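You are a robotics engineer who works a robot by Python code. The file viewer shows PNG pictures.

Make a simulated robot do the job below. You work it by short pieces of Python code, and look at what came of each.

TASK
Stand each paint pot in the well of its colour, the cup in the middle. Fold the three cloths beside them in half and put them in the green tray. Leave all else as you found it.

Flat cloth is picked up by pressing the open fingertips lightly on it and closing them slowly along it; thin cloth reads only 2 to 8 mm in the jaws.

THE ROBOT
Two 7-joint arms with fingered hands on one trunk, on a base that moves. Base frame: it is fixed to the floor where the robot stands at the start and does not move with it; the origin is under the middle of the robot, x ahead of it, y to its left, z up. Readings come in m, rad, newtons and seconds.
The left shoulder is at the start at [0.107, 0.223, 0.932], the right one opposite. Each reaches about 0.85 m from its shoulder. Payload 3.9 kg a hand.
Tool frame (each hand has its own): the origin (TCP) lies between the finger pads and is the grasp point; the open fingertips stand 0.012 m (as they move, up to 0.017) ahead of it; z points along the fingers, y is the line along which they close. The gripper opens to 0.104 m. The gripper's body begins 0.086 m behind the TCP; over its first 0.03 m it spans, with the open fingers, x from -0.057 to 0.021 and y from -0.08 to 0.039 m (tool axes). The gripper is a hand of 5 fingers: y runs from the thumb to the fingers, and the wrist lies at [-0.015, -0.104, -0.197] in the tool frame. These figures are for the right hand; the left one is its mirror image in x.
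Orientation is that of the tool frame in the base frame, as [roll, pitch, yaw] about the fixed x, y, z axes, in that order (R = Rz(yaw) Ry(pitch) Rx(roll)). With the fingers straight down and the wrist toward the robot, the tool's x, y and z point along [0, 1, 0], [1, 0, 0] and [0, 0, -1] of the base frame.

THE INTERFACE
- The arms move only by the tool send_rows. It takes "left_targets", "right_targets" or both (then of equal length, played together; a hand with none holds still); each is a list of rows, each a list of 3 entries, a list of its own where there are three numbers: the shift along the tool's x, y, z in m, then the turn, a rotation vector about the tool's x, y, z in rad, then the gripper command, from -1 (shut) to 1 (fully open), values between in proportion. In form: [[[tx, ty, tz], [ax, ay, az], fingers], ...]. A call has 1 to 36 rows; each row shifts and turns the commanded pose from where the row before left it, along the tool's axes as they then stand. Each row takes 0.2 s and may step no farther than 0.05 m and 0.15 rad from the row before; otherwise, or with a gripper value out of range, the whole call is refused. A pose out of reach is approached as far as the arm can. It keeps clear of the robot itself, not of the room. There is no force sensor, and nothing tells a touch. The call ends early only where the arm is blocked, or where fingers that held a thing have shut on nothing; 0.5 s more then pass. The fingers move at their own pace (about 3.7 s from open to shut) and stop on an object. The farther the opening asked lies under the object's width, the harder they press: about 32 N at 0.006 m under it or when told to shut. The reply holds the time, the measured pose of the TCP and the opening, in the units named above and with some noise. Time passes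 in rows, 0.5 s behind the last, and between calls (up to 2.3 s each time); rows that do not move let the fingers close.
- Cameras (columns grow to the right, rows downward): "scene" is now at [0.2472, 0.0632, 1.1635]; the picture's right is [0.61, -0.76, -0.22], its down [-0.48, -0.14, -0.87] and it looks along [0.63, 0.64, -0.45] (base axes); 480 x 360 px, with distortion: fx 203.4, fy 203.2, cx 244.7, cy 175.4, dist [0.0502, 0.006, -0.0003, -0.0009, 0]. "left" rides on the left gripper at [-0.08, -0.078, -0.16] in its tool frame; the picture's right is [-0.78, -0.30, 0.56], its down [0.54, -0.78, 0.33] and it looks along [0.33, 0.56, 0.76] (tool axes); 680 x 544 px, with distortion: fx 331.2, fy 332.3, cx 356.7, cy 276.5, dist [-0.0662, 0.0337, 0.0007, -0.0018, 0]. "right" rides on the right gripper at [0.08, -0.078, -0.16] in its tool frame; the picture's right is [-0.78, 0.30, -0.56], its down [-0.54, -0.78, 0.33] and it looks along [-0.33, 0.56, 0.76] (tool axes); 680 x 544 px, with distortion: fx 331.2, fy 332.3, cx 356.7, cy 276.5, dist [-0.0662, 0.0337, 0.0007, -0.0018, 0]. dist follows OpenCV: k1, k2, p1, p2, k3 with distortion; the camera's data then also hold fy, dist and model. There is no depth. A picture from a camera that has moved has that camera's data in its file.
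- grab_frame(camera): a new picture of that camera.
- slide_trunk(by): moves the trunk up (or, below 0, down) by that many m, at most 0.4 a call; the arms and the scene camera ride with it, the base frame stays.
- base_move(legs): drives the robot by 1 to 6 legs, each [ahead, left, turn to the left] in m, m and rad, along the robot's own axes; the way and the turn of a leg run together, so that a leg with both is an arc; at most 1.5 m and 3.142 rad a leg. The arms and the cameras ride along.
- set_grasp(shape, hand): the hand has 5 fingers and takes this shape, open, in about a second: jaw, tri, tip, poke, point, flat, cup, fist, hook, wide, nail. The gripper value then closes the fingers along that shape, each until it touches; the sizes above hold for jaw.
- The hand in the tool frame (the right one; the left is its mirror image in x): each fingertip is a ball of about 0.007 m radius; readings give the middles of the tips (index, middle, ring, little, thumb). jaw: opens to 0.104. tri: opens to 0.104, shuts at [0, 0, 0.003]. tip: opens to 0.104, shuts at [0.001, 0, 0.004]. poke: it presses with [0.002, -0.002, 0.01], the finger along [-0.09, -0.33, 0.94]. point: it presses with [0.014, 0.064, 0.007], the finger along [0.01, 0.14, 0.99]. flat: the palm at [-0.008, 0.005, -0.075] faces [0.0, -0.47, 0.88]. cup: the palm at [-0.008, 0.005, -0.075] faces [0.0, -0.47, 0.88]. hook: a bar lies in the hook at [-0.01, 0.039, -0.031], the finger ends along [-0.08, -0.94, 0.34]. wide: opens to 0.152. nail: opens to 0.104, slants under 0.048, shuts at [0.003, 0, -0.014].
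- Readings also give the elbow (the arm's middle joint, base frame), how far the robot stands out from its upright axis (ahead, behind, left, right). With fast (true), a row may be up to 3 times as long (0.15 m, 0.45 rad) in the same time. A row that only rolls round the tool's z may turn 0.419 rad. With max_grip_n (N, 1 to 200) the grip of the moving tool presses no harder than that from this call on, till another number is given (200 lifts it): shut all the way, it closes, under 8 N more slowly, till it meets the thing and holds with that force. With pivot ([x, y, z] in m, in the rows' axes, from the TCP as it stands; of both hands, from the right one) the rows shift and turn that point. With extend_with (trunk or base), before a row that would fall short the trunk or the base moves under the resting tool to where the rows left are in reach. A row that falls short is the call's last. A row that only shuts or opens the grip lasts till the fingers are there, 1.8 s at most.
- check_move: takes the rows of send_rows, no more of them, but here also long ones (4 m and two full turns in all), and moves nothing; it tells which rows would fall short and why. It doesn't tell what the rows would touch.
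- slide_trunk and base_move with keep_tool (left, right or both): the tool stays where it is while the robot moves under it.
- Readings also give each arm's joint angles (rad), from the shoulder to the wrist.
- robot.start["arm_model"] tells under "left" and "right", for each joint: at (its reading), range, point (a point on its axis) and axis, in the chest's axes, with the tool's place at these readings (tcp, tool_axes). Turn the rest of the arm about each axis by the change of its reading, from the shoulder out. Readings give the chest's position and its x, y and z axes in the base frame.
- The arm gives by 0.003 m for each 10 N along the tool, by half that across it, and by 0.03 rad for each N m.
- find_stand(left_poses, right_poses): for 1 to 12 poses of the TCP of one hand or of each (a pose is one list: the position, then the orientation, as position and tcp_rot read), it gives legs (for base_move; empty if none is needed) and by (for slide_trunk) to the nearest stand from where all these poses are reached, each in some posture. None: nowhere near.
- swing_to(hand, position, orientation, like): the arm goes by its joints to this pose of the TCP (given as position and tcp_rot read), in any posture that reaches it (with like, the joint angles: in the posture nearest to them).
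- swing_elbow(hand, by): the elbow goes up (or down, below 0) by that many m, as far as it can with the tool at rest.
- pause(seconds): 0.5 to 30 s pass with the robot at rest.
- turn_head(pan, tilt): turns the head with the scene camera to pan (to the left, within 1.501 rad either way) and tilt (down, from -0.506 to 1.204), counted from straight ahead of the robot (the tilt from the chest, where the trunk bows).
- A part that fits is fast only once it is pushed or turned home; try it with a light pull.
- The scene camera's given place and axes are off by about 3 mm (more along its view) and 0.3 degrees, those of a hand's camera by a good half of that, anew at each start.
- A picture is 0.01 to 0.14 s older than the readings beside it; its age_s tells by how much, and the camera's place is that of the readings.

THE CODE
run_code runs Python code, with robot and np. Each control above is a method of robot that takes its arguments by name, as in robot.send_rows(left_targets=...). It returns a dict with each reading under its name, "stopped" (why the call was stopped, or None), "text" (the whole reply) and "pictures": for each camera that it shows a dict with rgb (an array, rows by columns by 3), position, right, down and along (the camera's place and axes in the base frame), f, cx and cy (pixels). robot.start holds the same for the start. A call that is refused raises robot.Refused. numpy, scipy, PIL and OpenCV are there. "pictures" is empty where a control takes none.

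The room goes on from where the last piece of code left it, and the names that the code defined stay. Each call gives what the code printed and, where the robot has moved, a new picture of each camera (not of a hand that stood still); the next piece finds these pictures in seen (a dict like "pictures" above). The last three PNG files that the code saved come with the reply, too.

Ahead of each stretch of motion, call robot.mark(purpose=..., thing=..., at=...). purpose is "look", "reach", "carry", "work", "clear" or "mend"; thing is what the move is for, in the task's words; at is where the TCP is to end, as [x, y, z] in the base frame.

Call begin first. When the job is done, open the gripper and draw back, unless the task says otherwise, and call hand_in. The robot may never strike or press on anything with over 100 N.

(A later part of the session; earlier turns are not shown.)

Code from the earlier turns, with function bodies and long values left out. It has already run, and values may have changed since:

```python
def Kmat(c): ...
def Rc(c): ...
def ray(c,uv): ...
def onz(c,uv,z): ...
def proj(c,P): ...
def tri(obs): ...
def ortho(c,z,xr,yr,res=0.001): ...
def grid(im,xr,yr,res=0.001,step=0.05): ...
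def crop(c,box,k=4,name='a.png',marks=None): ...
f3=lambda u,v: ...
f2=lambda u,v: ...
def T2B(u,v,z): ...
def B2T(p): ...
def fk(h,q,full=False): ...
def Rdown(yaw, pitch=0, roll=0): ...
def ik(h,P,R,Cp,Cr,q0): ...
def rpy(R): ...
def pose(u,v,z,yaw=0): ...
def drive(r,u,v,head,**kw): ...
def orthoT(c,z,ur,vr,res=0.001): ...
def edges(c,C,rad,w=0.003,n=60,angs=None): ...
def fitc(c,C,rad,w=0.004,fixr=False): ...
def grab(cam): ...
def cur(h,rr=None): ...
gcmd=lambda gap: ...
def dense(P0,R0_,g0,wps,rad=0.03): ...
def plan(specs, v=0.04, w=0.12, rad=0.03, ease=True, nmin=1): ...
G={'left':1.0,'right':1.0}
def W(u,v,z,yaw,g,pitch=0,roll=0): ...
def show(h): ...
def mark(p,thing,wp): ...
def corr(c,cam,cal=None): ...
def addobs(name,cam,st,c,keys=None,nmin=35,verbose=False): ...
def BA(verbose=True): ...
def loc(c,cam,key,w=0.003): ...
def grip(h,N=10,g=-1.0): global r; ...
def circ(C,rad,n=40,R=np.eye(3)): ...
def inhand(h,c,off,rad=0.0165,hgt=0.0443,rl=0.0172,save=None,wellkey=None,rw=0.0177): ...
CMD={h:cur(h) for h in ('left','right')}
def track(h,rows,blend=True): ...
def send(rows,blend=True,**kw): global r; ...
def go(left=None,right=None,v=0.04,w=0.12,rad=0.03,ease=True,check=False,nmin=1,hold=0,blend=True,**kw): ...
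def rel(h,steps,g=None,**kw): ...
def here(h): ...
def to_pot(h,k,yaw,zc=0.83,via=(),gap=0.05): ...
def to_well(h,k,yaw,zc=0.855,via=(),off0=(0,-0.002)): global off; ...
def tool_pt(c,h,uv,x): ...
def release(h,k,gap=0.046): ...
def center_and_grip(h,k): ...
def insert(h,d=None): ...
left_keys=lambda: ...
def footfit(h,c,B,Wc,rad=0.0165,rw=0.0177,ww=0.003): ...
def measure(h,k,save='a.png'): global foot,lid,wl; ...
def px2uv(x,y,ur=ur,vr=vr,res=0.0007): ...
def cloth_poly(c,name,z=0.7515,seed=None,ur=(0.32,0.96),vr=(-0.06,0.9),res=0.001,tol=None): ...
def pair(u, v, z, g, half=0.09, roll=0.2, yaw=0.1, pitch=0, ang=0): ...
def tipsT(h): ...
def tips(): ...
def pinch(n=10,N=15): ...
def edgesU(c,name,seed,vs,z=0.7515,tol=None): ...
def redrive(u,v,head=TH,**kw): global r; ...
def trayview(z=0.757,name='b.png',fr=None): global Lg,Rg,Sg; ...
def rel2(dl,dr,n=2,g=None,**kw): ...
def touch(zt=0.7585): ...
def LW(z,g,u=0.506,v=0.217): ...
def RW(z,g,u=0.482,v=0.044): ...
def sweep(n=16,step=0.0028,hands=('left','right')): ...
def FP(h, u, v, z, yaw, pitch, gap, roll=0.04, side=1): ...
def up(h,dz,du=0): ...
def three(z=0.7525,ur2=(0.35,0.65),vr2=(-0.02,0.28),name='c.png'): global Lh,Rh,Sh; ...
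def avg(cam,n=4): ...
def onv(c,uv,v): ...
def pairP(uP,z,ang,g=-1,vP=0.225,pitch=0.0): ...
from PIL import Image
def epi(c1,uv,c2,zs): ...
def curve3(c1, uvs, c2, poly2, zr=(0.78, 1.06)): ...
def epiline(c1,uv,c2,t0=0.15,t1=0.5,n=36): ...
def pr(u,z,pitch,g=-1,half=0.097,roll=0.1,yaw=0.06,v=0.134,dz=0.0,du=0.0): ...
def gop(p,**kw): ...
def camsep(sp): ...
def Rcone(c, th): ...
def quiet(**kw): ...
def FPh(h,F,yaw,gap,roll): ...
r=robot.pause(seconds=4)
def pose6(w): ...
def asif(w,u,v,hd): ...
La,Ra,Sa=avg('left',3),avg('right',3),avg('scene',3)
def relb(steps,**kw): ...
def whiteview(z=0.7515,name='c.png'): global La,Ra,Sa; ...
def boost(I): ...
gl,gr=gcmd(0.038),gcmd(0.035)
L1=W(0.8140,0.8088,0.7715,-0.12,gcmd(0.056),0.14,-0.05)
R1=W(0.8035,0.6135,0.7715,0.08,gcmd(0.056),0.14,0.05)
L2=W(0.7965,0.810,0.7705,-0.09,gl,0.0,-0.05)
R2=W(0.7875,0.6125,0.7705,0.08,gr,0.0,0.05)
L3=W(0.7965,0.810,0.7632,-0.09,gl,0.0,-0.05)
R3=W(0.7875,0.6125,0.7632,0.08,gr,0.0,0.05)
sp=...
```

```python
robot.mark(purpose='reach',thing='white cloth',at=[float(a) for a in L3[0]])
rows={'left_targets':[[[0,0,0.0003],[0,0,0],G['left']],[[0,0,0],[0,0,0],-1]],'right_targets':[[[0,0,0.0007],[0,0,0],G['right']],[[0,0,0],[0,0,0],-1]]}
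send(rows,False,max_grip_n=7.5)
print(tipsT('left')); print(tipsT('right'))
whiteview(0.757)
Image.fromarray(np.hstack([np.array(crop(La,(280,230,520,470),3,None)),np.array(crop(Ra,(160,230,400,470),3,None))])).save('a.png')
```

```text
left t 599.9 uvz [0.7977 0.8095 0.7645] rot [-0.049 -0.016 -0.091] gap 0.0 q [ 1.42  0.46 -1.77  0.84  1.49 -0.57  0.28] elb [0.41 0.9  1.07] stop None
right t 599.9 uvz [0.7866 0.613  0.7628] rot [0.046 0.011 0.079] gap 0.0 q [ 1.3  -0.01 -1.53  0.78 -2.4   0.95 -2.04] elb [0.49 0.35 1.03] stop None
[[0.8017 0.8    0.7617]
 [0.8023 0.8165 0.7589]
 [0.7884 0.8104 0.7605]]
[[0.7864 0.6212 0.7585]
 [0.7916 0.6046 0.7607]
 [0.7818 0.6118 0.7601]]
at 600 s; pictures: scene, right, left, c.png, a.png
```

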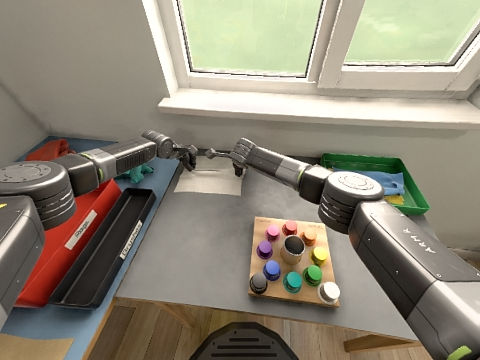

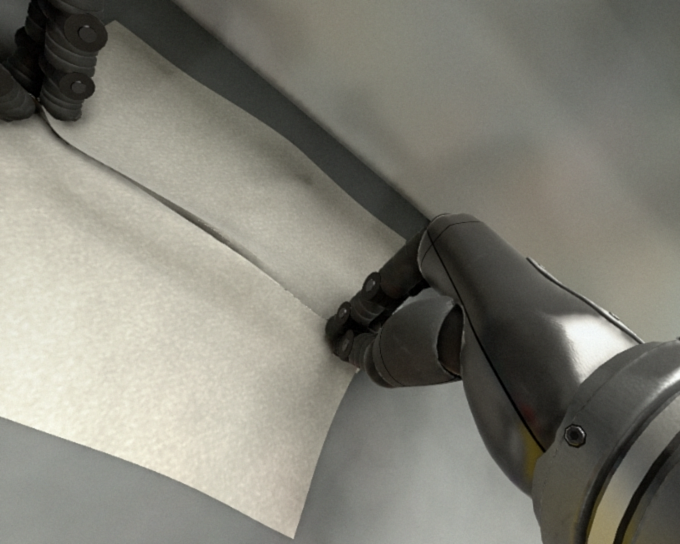

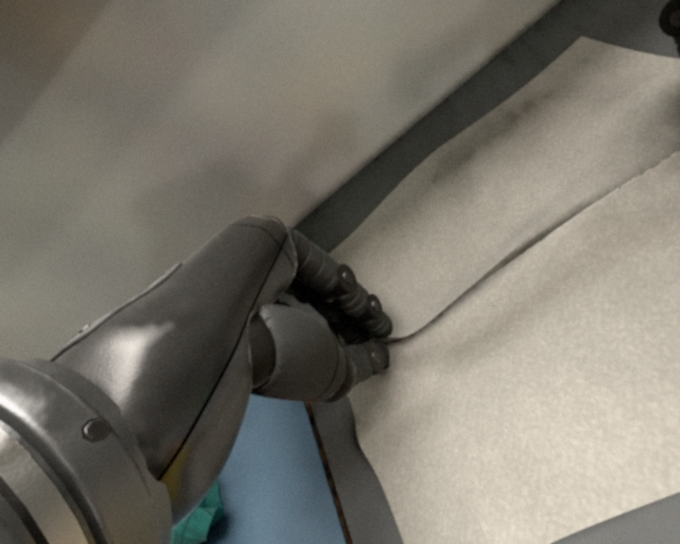

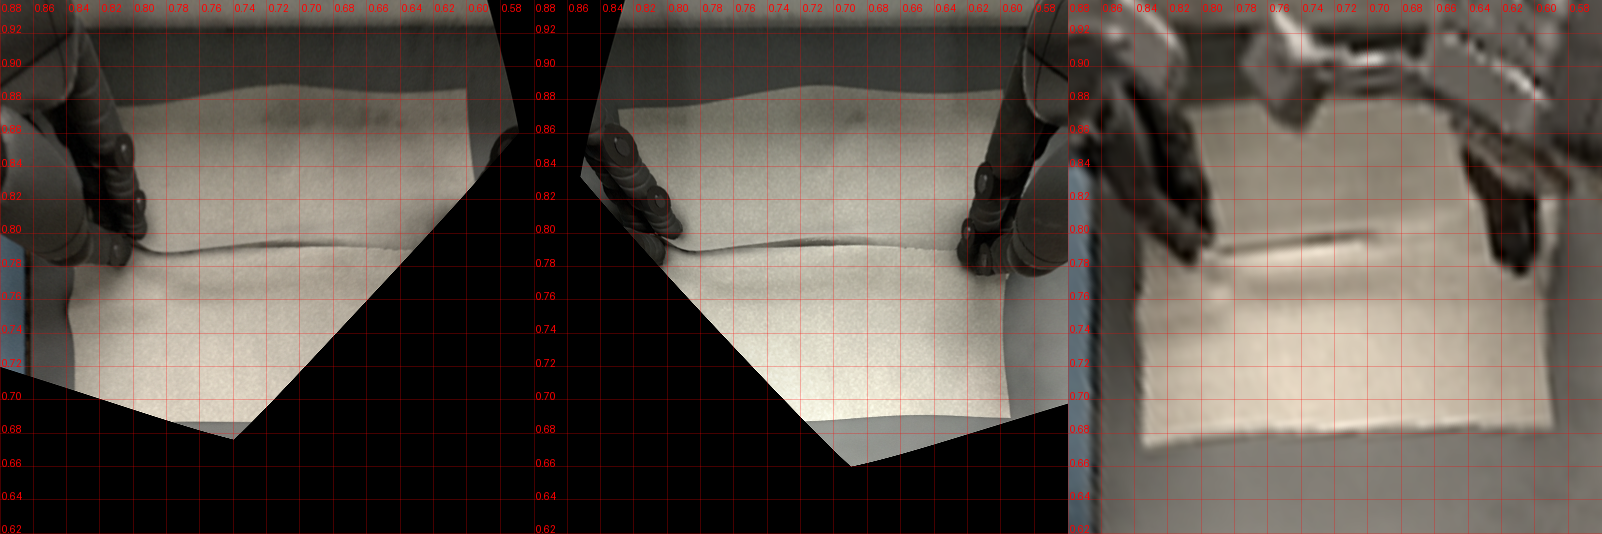

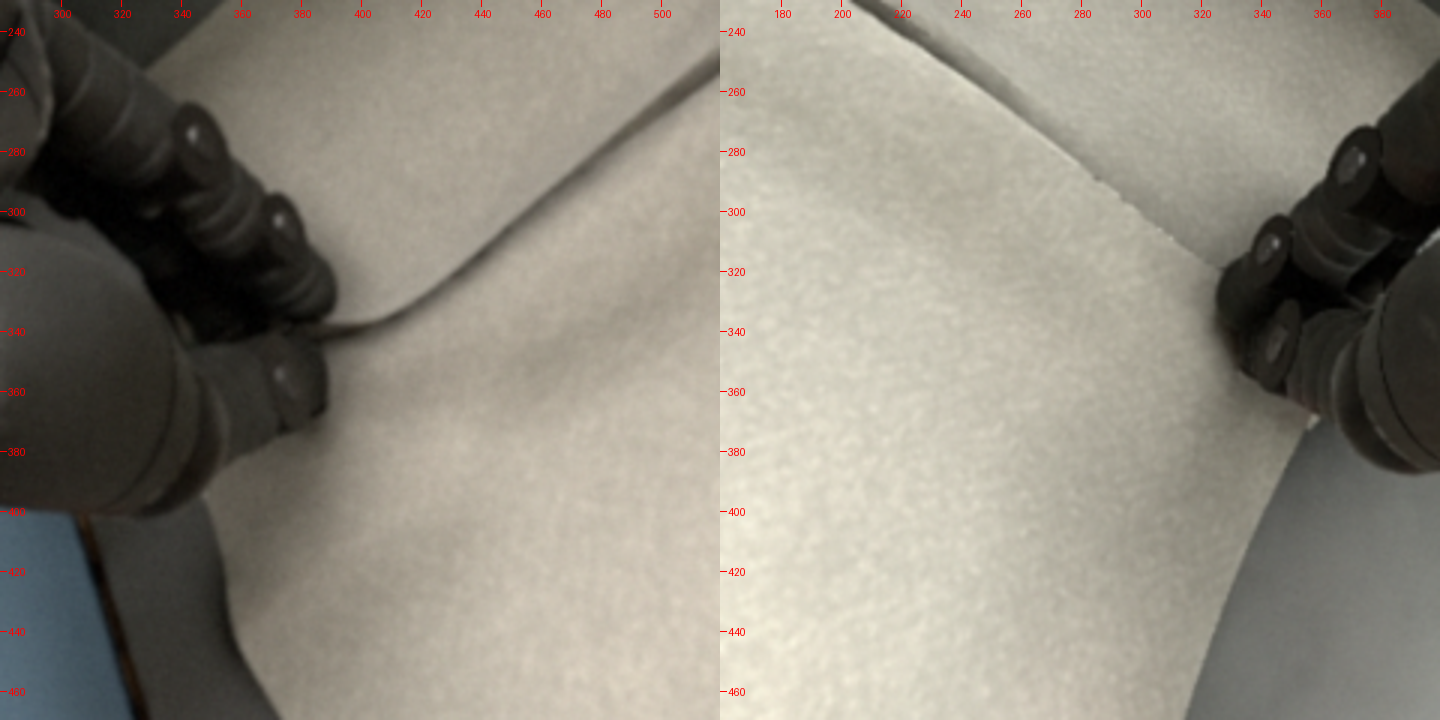

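```python
robot.mark(purpose='work',thing='white cloth',at=[float(a) for a in T2B(0.795,0.81,0.79)])
relb([(0,0,0.001),(0,0,0.003),(0,0,0.006),(0,0,0.008),(0,0,0.008)],max_grip_n=20)
print(tipsT('left')); print(tipsT('right'))
whiteview(0.757)
Image.fromarray(np.hstack([np.array(crop(La,(280,230,520,470),3,None)),np.array(crop(Ra,(160,230,400,470),3,None))])).save('a.png')
```

```text
left t 601.6 uvz [0.7967 0.81   0.7892] rot [-0.05  -0.012 -0.091] gap 0.0 q [ 1.48  0.49 -1.81  0.9   1.5  -0.6   0.33] elb [0.41 0.91 1.09] stop None
right t 601.6 uvz [0.7877 0.6119 0.7882] rot [0.046 0.011 0.079] gap 0.0 q [ 1.34  0.01 -1.52  0.85 -2.38  1.   -2.04] elb [0.5  0.35 1.04] stop None
[[0.8018 0.8057 0.785 ]
 [0.7985 0.8187 0.7845]
 [0.7915 0.8111 0.7868]]
[[0.7879 0.6209 0.7853]
 [0.7939 0.6035 0.7838]
 [0.7868 0.6108 0.7859]]
at 602 s; pictures: scene, right, left, c.png, a.png
```

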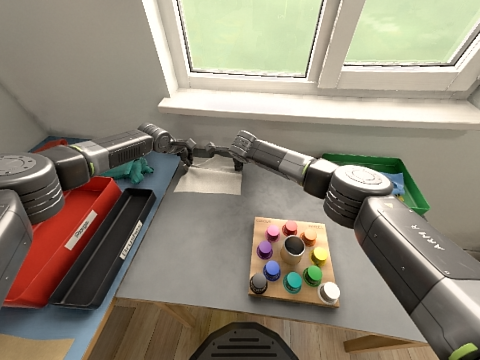

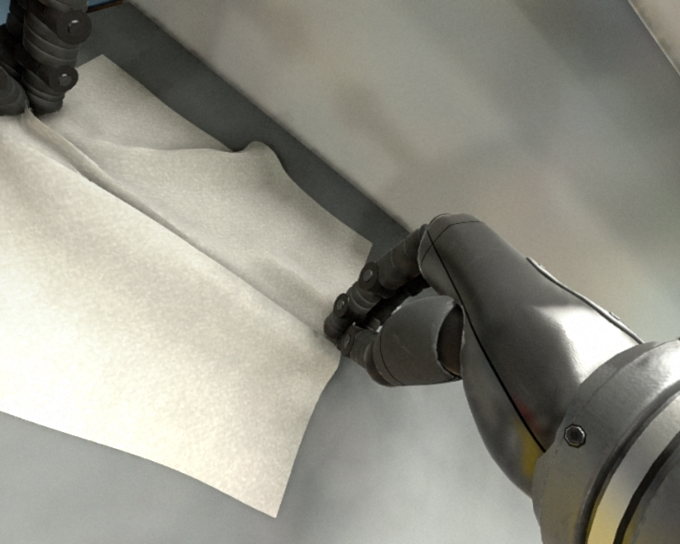

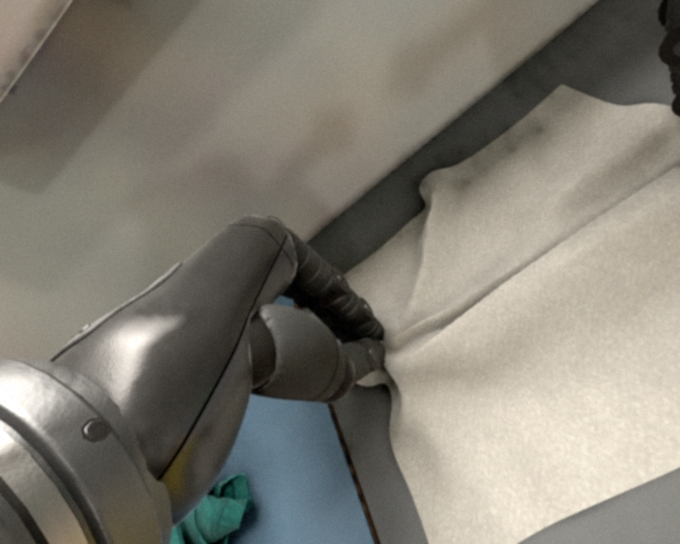

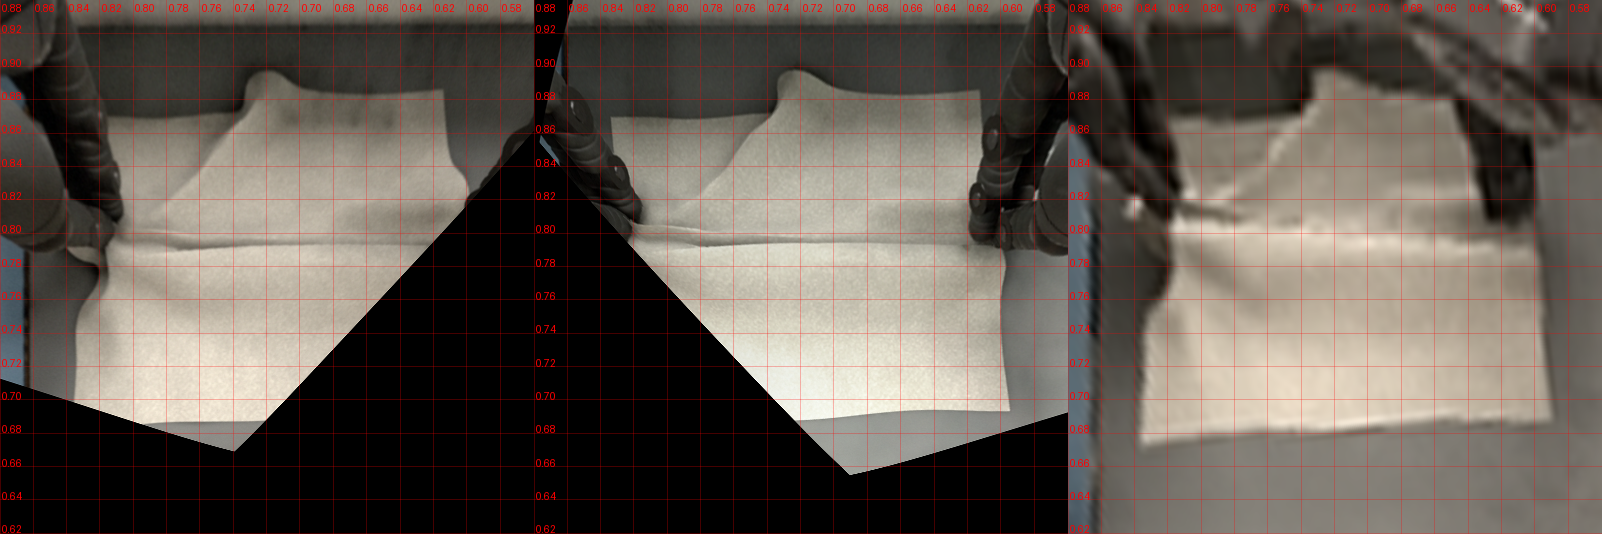

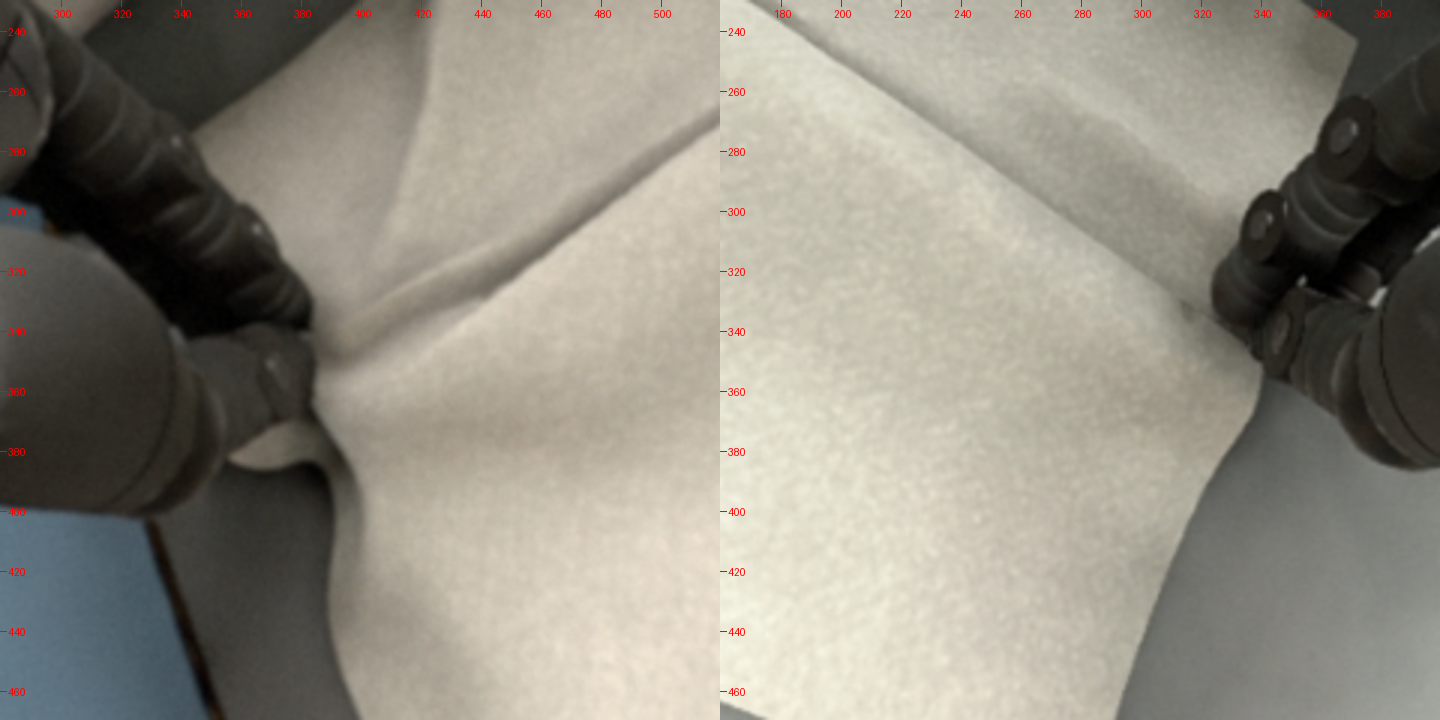

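```python
La1=W(0.795,0.8105,0.83,-0.09,-1,0.02,-0.05); Ra1=W(0.788,0.612,0.83,0.08,-1,0.02,0.05)
La2=W(0.780,0.8115,0.915,-0.09,-1,0.15,-0.06); Ra2=W(0.778,0.611,0.915,0.09,-1,0.15,0.06)
sp={'left':dense(*CMD['left'],G['left'],[La1,La2]),'right':dense(*CMD['right'],G['right'],[Ra1,Ra2])}
print(camsep(sp))
mark('work','white cloth',La2)
go(left=[La1,La2],right=[Ra1,Ra2],v=0.014,w=0.06)
La,Ra,Sa=avg('left',2),avg('right',2),avg('scene',3)
crop(Sa,(160,110,280,210),8,'a.png')
```

```text
[[0.198 0.198 0.198 0.198 0.199 0.199 0.199 0.199 0.2   0.2   0.201]
 [0.068 0.068 0.068 0.069 0.069 0.069 0.071 0.073 0.075 0.077 0.079]]
left t 604.3 uvz [0.7797 0.8115 0.9151] rot [-0.025 -0.16  -0.092] gap 0.0 q [ 1.7   0.71 -1.82  1.31  1.28 -0.65  0.62] elb [0.37 0.97 1.15] stop None
right t 604.3 uvz [0.7772 0.6105 0.9149] rot [ 0.088 -0.136  0.091] gap 0.0 q [ 1.51  0.16 -1.5   1.24 -2.43  1.2  -1.89] elb [0.51 0.3  1.1 ] stop None
at 604 s; pictures: scene, right, left, a.png
```

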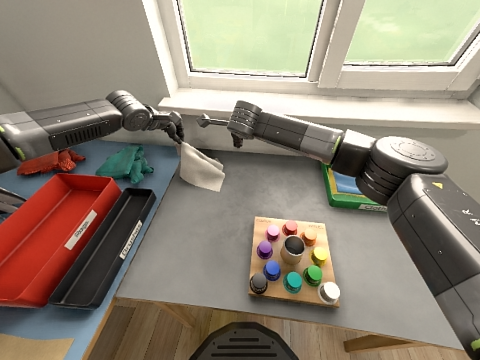

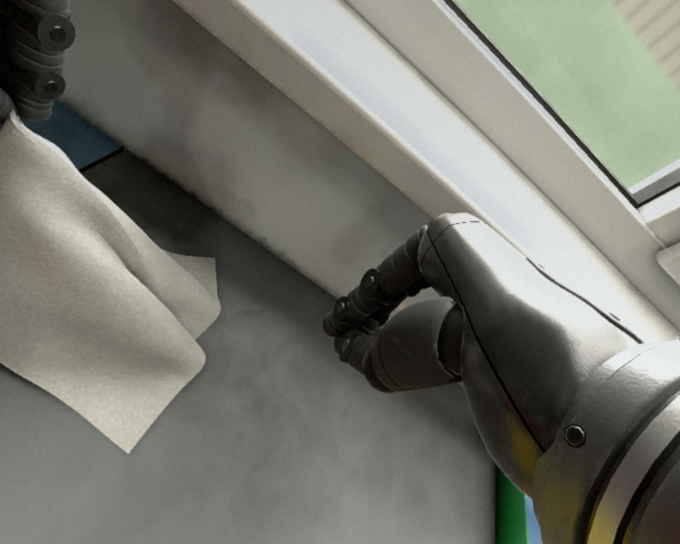

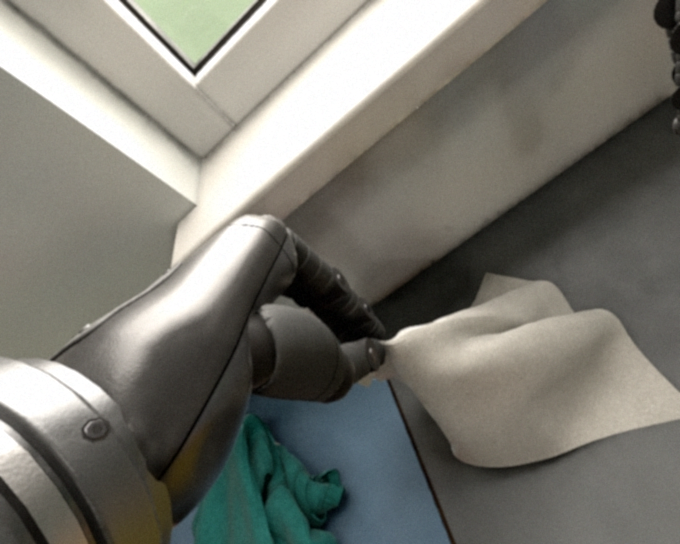

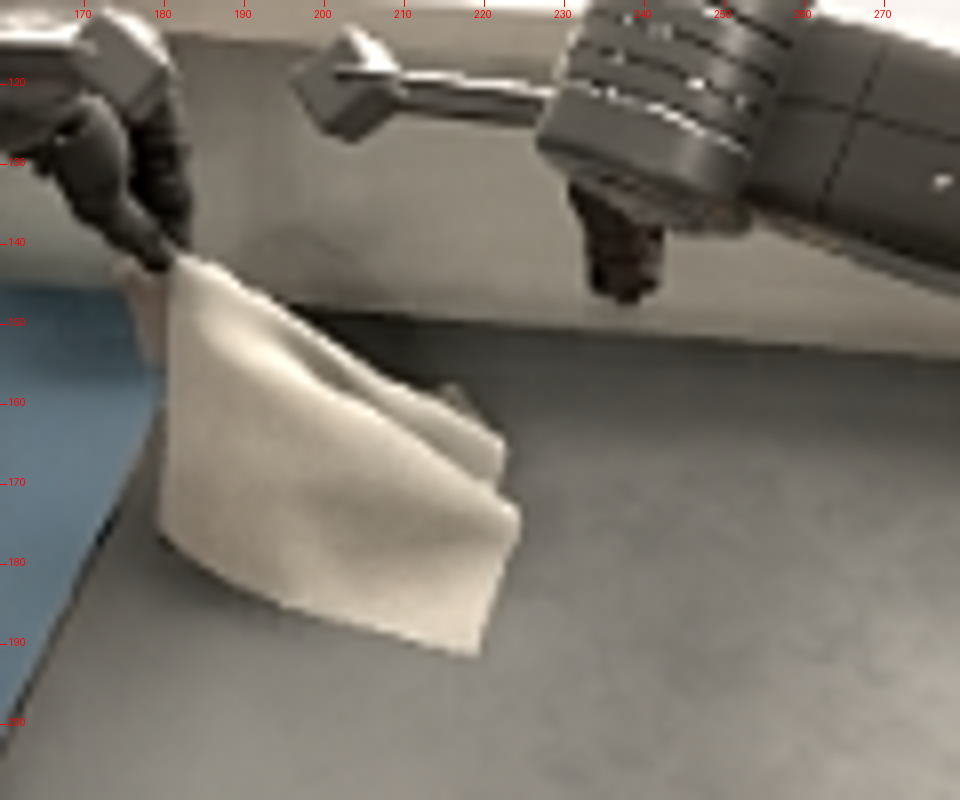

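```python
I1=crop(La,(340,250,680,490),4,None); I2=crop(Ra,(0,100,260,470),3,None)
I1.save('a.png'); I2.save('b.png')
```

```text
at 604 s; pictures: a.png, b.png
```

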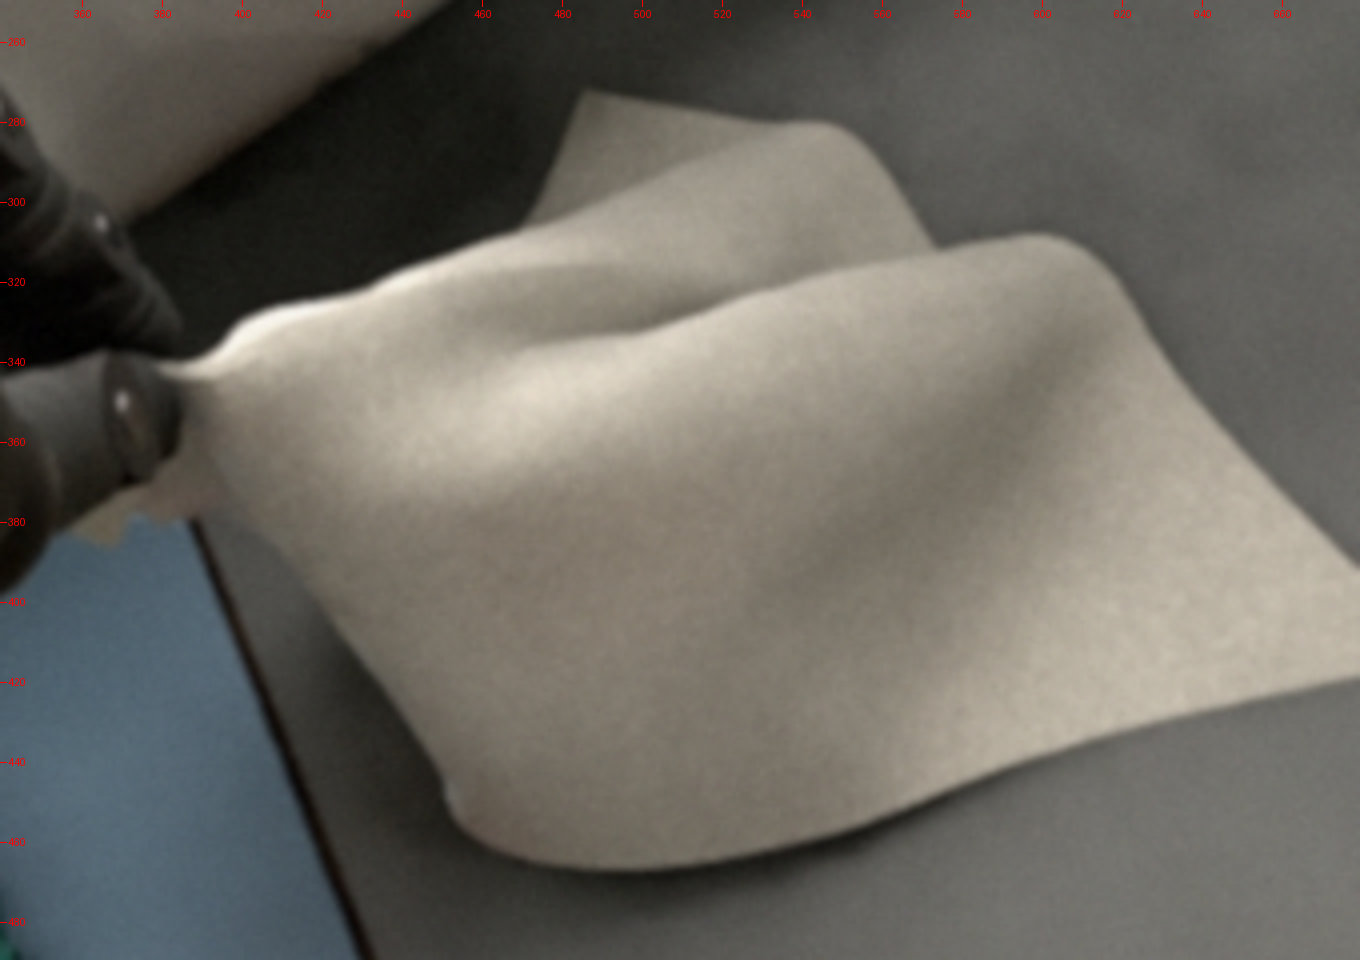

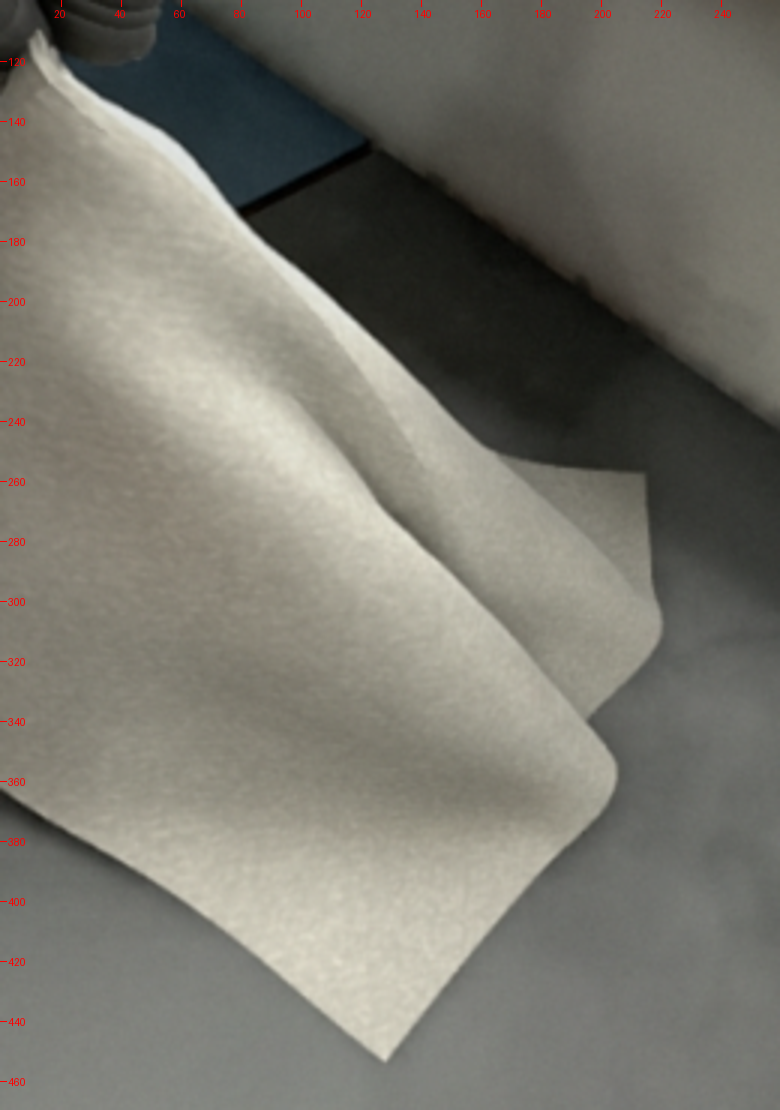

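```python
def T(obs):
    P,e=tri([(c,np.array(uv,float)) for c,uv in obs]);return np.round(B2T(P),4),e
print('NR',T([(Ra,(128,453)),(Sa,(219.3,191.5))]), B2T(onz(Ra,np.array([128,453.]),0.752)))
print('FR',T([(Ra,(214.5,257.5)),(La,(486,272.5))]))
print('ridge1',T([(Ra,(205,357)),(La,(603,308.5)),(Sa,(224.5,174))]))
print('ridge2',T([(Ra,(220,306)),(La,(547,280.5)),(Sa,(222.5,165))]))
polyL=[(680,393),(660,372),(640,350),(628,335),(620,320),(612,312),(603,308.5),(594,308),(580,311)]
print(np.round(curve3(Ra,[(140,437),(152,421),(165,404),(180,387),(192,376),(201,367),(205,357),(202,349)],La,polyL),4))
polyL2=[(573,311),(566,299),(558,287),(552,282),(545,280),(532,280),(510,276),(486,272.5)]
print(np.round(curve3(Ra,[(196,338),(205,329),(214,320),(219.5,311),(219,301),(217,293),(216,275),(214.5,257.5)],La,polyL2),4))
print('NL?',T([(La,(451,447)),(Sa,(179.5,176))]))
```

```text
NR (array([0.6984, 0.6715, 0.7484]), [1.3, 0.2]) [0.6978 0.6723 0.752 ]
FR (array([0.8787, 0.7199, 0.753 ]), [0.5, 0.4])
ridge1 (array([0.784 , 0.6664, 0.7547]), [1.4, 1.3, 0.1])
ridge2 (array([0.832 , 0.6832, 0.7568]), [2.0, 1.5, 0.2])
[[0.7095 0.6721 0.753  2.0146]
 [0.7212 0.672  0.7581 0.169 ]
 [0.7348 0.6716 0.7617 0.243 ]
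 [0.7506 0.6699 0.7626 0.2059]
 [0.762  0.6673 0.7644 0.2212]
 [0.7719 0.6655 0.7646 0.0669]
 [0.7826 0.6676 0.7603 0.0769]
 [0.7883 0.6738 0.7573 0.0264]]
[[0.7955 0.684  0.7537 0.1249]
 [0.805  0.6823 0.7587 0.1615]
 [0.816  0.6807 0.7611 0.0727]
 [0.8271 0.6817 0.7602 0.0244]
 [0.8397 0.6883 0.753  0.0269]
 [0.8442 0.6945 0.756  0.1079]
 [0.8631 0.7071 0.7521 0.0894]
 [0.8788 0.7198 0.7537 0.8886]]
NL? (array([0.7465, 0.8346, 0.7615]), [1.2, 0.3])
at 604 s; pictures: none, as the robot has not moved
```

```python
g40=gcmd(0.04)
for pit,rl,yw in [(0.35,-0.1,-0.1),(0.5,-0.1,-0.1),(0.5,-0.3,-0.1),(0.35,-0.3,-0.3),(0.6,0,-0.2)]:
    Lw=[W(0.745,0.77,1.03,(yw-0.09)/2,-1,(pit+0.15)/2,(rl-0.06)/2),W(0.70,0.68,1.15,yw,-1,pit,rl)]
    print(pit,rl,yw,quiet(left=Lw))
for yw in (0,0.2,0.4):
    Rw=[W(0.73,0.54,0.915,0.1,0,0.1,0.8),W(0.68,0.54,0.90,yw,g40,0,1.45)]
    print(yw,quiet(right=Rw))
    Rw+= [W(0.68,0.66,0.90,yw,g40,0,1.45)]
    print(yw,quiet(right=Rw))
print(r['text'])
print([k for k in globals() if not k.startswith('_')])
```

```text
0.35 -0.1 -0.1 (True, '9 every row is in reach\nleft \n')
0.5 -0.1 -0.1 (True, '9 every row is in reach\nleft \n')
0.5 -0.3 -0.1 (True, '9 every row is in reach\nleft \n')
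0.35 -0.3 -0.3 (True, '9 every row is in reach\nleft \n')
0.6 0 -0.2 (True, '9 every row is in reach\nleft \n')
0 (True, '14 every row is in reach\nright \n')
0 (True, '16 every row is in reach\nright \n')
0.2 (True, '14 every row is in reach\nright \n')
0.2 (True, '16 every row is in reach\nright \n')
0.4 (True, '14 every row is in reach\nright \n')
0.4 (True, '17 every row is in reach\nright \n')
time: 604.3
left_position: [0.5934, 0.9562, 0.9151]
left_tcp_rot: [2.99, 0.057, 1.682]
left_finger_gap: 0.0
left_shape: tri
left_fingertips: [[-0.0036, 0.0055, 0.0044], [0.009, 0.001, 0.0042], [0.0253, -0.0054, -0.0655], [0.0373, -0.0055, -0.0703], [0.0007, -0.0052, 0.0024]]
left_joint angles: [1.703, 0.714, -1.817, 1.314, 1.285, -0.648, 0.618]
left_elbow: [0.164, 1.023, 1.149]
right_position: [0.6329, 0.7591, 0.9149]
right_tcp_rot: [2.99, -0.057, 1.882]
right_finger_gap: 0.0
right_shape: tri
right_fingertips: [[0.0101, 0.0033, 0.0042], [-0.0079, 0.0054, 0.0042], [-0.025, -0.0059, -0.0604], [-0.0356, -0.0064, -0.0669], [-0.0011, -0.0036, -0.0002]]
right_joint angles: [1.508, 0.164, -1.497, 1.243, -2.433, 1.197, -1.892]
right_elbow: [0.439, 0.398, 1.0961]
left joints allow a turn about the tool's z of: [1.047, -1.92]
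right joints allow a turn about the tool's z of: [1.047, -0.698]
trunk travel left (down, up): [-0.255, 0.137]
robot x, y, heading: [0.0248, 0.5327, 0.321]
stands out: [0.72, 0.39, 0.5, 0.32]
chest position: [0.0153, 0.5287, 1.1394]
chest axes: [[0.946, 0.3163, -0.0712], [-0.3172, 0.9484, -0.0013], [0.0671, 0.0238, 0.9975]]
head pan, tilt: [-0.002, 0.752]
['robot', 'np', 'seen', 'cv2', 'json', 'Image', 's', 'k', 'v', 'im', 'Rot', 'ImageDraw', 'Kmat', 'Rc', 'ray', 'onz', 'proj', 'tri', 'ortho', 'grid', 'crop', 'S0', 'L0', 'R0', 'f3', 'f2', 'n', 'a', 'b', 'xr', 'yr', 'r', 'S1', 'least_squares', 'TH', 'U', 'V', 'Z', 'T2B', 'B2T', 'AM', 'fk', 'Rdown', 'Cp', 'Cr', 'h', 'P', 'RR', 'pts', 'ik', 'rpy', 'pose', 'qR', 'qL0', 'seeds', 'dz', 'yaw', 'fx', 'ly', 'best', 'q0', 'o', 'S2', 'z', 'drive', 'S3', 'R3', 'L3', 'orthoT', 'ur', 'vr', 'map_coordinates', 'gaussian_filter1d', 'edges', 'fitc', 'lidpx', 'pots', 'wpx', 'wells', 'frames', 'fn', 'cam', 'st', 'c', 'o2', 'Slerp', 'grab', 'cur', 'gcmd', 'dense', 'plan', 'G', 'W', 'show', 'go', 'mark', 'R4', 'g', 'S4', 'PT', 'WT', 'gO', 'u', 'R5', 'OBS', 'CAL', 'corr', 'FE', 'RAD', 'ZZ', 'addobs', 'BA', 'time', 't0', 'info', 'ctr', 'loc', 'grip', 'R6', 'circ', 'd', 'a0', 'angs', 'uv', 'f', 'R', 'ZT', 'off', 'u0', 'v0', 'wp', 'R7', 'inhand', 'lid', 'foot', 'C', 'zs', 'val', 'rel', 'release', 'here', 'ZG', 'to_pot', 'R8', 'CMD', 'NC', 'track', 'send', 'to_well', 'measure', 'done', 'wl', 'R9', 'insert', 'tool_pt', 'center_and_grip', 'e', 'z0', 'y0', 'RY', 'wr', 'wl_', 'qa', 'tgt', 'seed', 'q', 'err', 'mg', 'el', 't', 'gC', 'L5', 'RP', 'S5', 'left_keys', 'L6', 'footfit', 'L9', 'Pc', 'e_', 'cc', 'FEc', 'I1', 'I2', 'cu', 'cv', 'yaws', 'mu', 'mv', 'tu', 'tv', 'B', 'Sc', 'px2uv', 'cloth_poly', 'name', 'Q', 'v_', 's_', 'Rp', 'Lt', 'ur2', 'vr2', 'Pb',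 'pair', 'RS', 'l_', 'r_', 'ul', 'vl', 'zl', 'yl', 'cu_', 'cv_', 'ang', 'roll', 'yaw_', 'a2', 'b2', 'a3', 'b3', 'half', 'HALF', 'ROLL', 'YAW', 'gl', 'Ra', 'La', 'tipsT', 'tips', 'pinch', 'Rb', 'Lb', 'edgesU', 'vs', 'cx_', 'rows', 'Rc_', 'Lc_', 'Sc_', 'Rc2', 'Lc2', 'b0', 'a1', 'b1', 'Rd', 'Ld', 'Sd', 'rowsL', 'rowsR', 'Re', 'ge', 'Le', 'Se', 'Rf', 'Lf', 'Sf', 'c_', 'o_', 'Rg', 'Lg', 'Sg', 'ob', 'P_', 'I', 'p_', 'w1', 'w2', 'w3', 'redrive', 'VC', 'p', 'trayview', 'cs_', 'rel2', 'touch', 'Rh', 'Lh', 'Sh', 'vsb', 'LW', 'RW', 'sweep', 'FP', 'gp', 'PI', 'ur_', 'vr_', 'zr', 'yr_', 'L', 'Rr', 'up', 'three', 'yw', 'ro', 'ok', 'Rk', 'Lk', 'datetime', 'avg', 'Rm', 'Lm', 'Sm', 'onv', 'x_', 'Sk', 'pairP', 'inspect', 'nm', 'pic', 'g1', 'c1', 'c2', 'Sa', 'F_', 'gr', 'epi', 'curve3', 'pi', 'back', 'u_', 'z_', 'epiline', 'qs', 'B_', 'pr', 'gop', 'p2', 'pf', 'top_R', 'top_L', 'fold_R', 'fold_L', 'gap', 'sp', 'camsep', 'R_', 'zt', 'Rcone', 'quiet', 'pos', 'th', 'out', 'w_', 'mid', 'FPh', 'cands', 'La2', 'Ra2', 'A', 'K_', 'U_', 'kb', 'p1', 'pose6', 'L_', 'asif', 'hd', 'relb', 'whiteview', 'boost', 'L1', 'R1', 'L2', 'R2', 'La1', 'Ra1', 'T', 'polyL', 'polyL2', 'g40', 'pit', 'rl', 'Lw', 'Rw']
at 604 s; pictures: scene
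```

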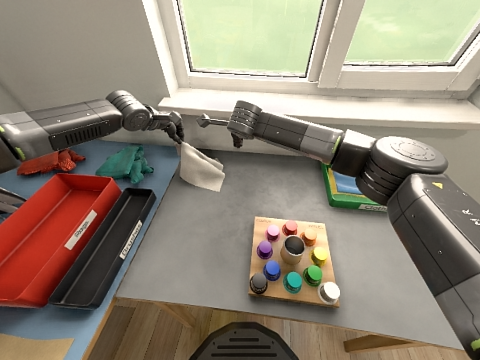

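```python
Lw=[W(0.765,0.785,1.05,-0.1,-1,0.3,-0.08),W(0.70,0.69,1.19,-0.1,-1,0.5,-0.1)]
Rw=[W(0.735,0.53,0.935,0.1,gcmd(0.02),0.08,0.8),W(0.68,0.53,0.945,0.1,g40,0,1.45)]
sp={'left':dense(*CMD['left'],G['left'],Lw,rad=0.06),'right':dense(*CMD['right'],G['right'],Rw,rad=0.06)}
print(camsep(sp))
mark('mend','white cloth',Lw[-1])
go(left=Lw,right=Rw,v=0.02,w=0.09,rad=0.06)
La,Ra,Sa=avg('left',2),avg('right',2),avg('scene',3)
```

```text
[[0.201 0.213 0.227 0.244 0.258 0.267 0.273 0.275 0.278 0.284 0.293]
 [0.079 0.116 0.156 0.197 0.236 0.269 0.293 0.313 0.332 0.354 0.377]]
left t 609.8 uvz [0.7003 0.6909 1.1904] rot [ 0.015 -0.511 -0.128] gap 0.0 q [ 2.12  0.77 -1.63  1.82  1.08 -0.96  1.09] elb [0.33 0.98 1.25] stop None
right t 609.8 uvz [0.6798 0.5293 0.945 ] rot [1.446 0.207 0.279] gap 0.0393 q [ 0.8   0.76 -0.98  1.7  -1.25  0.19 -2.55] elb [0.38 0.1  0.96] stop None
at 611 s; pictures: scene, right, left
```

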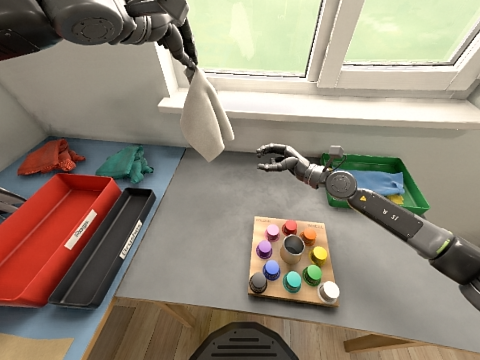

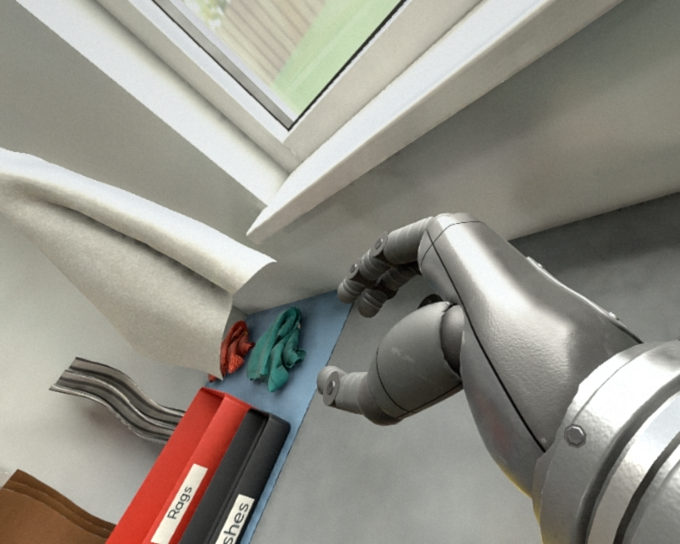

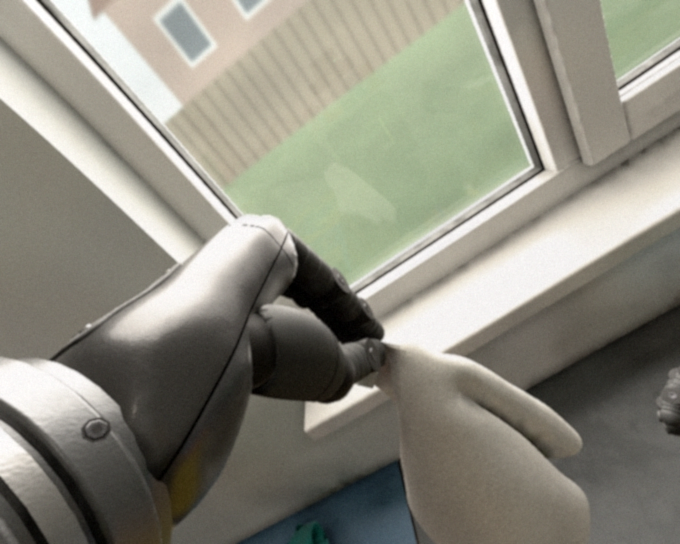

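```python
crop(Sa,(165,55,255,175),8,'a.png'); crop(Ra,(0,130,320,410),4,'b.png')
```

```text
at 611 s; pictures: a.png, b.png
```

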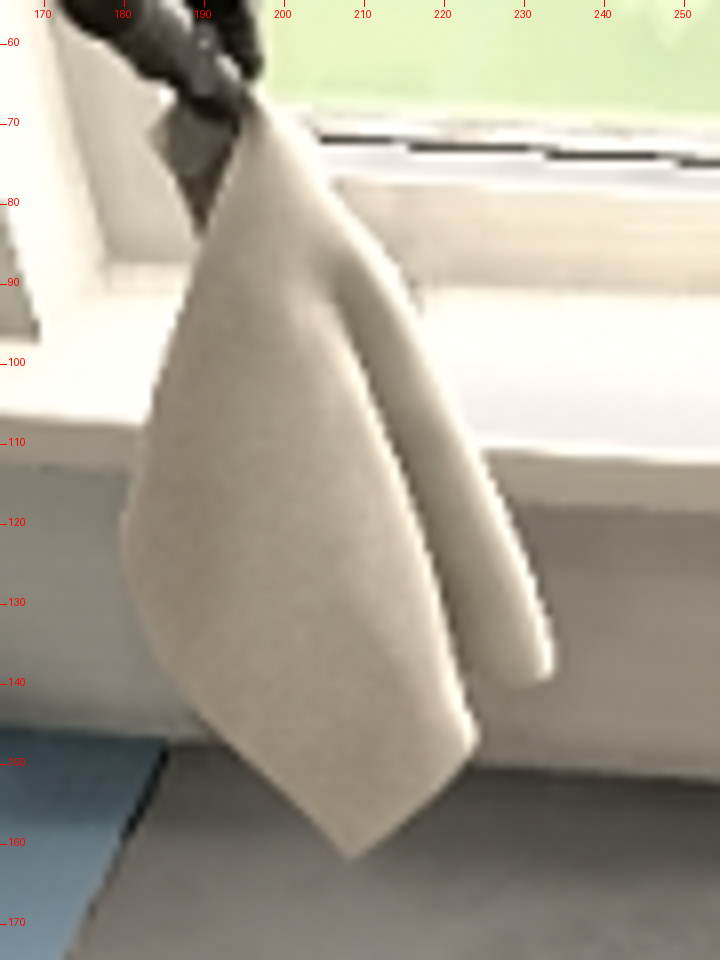

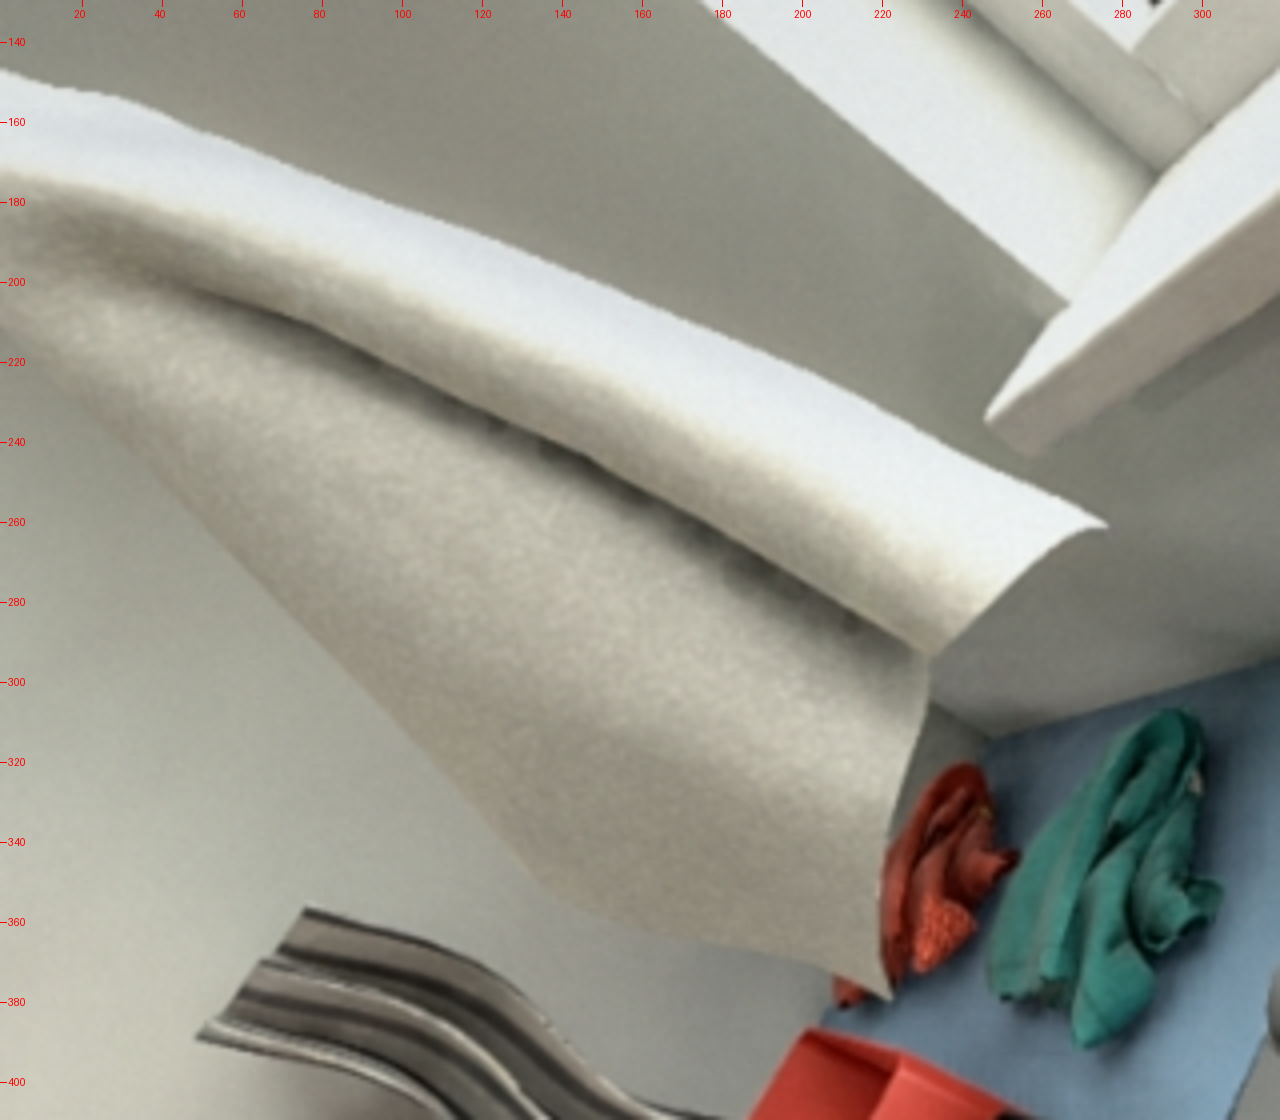

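```python
print('NR',T([(Ra,(222,379.5)),(Sa,(208.3,162.2))]))
print('FR',T([(Ra,(276,261)),(Sa,(233,139))]))
print('edge right',np.round(curve3(Ra,[(220,368),(219.5,356),(221,342),(224,328),(228,314),(231,304)],Sa,[(208.3,162.2),(214,158),(219,153.5),(223,149.5),(224.5,147),(223,143)]),4))
print('hem',np.round(curve3(Ra,[(210,374),(195,369),(175,365),(155,361),(140,354)],Sa,[(208.3,162.2),(203,157),(196,150.5),(189,144),(184,136),(180,126)]),4))
```

```text
NR (array([0.6394, 0.6704, 0.9558]), [0.4, 0.1])
FR (array([0.7273, 0.6124, 0.9801]), [6.0, 1.6])
edge right [[0.6453 0.6552 0.9667 0.0305]
 [0.6517 0.6446 0.9747 0.0728]
 [0.6598 0.6355 0.9816 0.0143]
 [0.6685 0.6291 0.9867 0.0685]
 [0.6796 0.6321 0.9891 0.0288]
 [0.6883 0.6352 0.9906 0.8117]]
hem [[0.6397 0.6774 0.9654 0.0715]
 [0.6382 0.6837 0.977  0.0817]
 [0.6344 0.6901 0.9916 0.0641]
 [0.6306 0.6967 1.0059 0.052 ]
 [0.6306 0.7051 1.018  0.074 ]]
at 611 s; pictures: none, as the robot has not moved
```

```python
def T2Bv(a): return T2B(*a)-T2B(0,0,0)
def Rfrom(y,z):
    y=T2Bv(np.array(y,float));z=T2Bv(np.array(z,float));y/=np.linalg.norm(y);z-=y*(y@z);z/=np.linalg.norm(z)
    return np.stack([np.cross(y,z),y,z],1)
Cn=np.array([0.6394,0.6704,0.9558]);dg=np.array([0.234,-0.16,0.99]);dg/=np.linalg.norm(dg)
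for up_ in (0.0,0.12,0.23,0.35):
    Rg_=Rfrom([0.897,0.418,-0.08],[-0.42,0.9,up_])
    Pg=T2B(*(Cn+0.021*dg))-Rg_@np.array([0,0,0.003])
    g36=gcmd(0.036)
    wp=[(Pg-Rg_@np.array([0.028,0,0.035]),Rg_,g36),(Pg-Rg_@np.array([0.018,0,0.002]),Rg_,g36),(Pg,Rg_,g36)]
    print(up_,quiet(right=wp,rad=0.015),np.round(B2T(Pg+Rg_@np.array([-0.015,-0.104,-0.197])),3))
```

```text
0.0 (True, '6 every row is in reach\nright \n') [0.634 0.442 0.969]
0.12 (True, '7 every row is in reach\nright \n') [0.63  0.444 0.946]
0.23 (True, '7 every row is in reach\nright \n') [0.627 0.448 0.925]
0.35 (True, '8 every row is in reach\nright \n') [0.622 0.454 0.904]
at 611 s; pictures: scene
```

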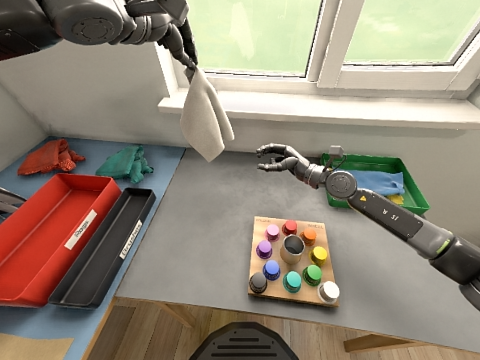

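```python
Rg_=Rfrom([0.897,0.418,-0.08],[-0.42,0.9,0.2])
Pg=T2B(*(Cn+0.021*dg))-Rg_@np.array([0,0,0.003])
wp=[(Pg-Rg_@np.array([0.028,0,0.035]),Rg_,g36),(Pg-Rg_@np.array([0.018,0,0.002]),Rg_,g36),(Pg,Rg_,g36)]
mark('reach','white cloth',wp[-1])
go(right=wp,v=0.022,w=0.1,rad=0.015)
Ra,Sa=avg('right',2),avg('scene',3)
print(tipsT('right'))
Image.fromarray(np.hstack([np.array(crop(Sa,(175,105,265,185),9,None)),np.array(crop(Ra,(200,220,440,460),3,None))])).save('a.png')
```

```text
right t 614.4 uvz [0.6452 0.6642 0.9755] rot [1.78  0.29  0.689] gap 0.0362 q [ 0.72  0.27 -0.74  1.4  -1.04  0.58 -2.79] elb [0.4  0.24 0.89] stop None
[[0.6678 0.6776 0.9832]
 [0.6649 0.679  0.9662]
 [0.6216 0.656  0.9779]]
at 615 s; pictures: scene, right, a.png
```

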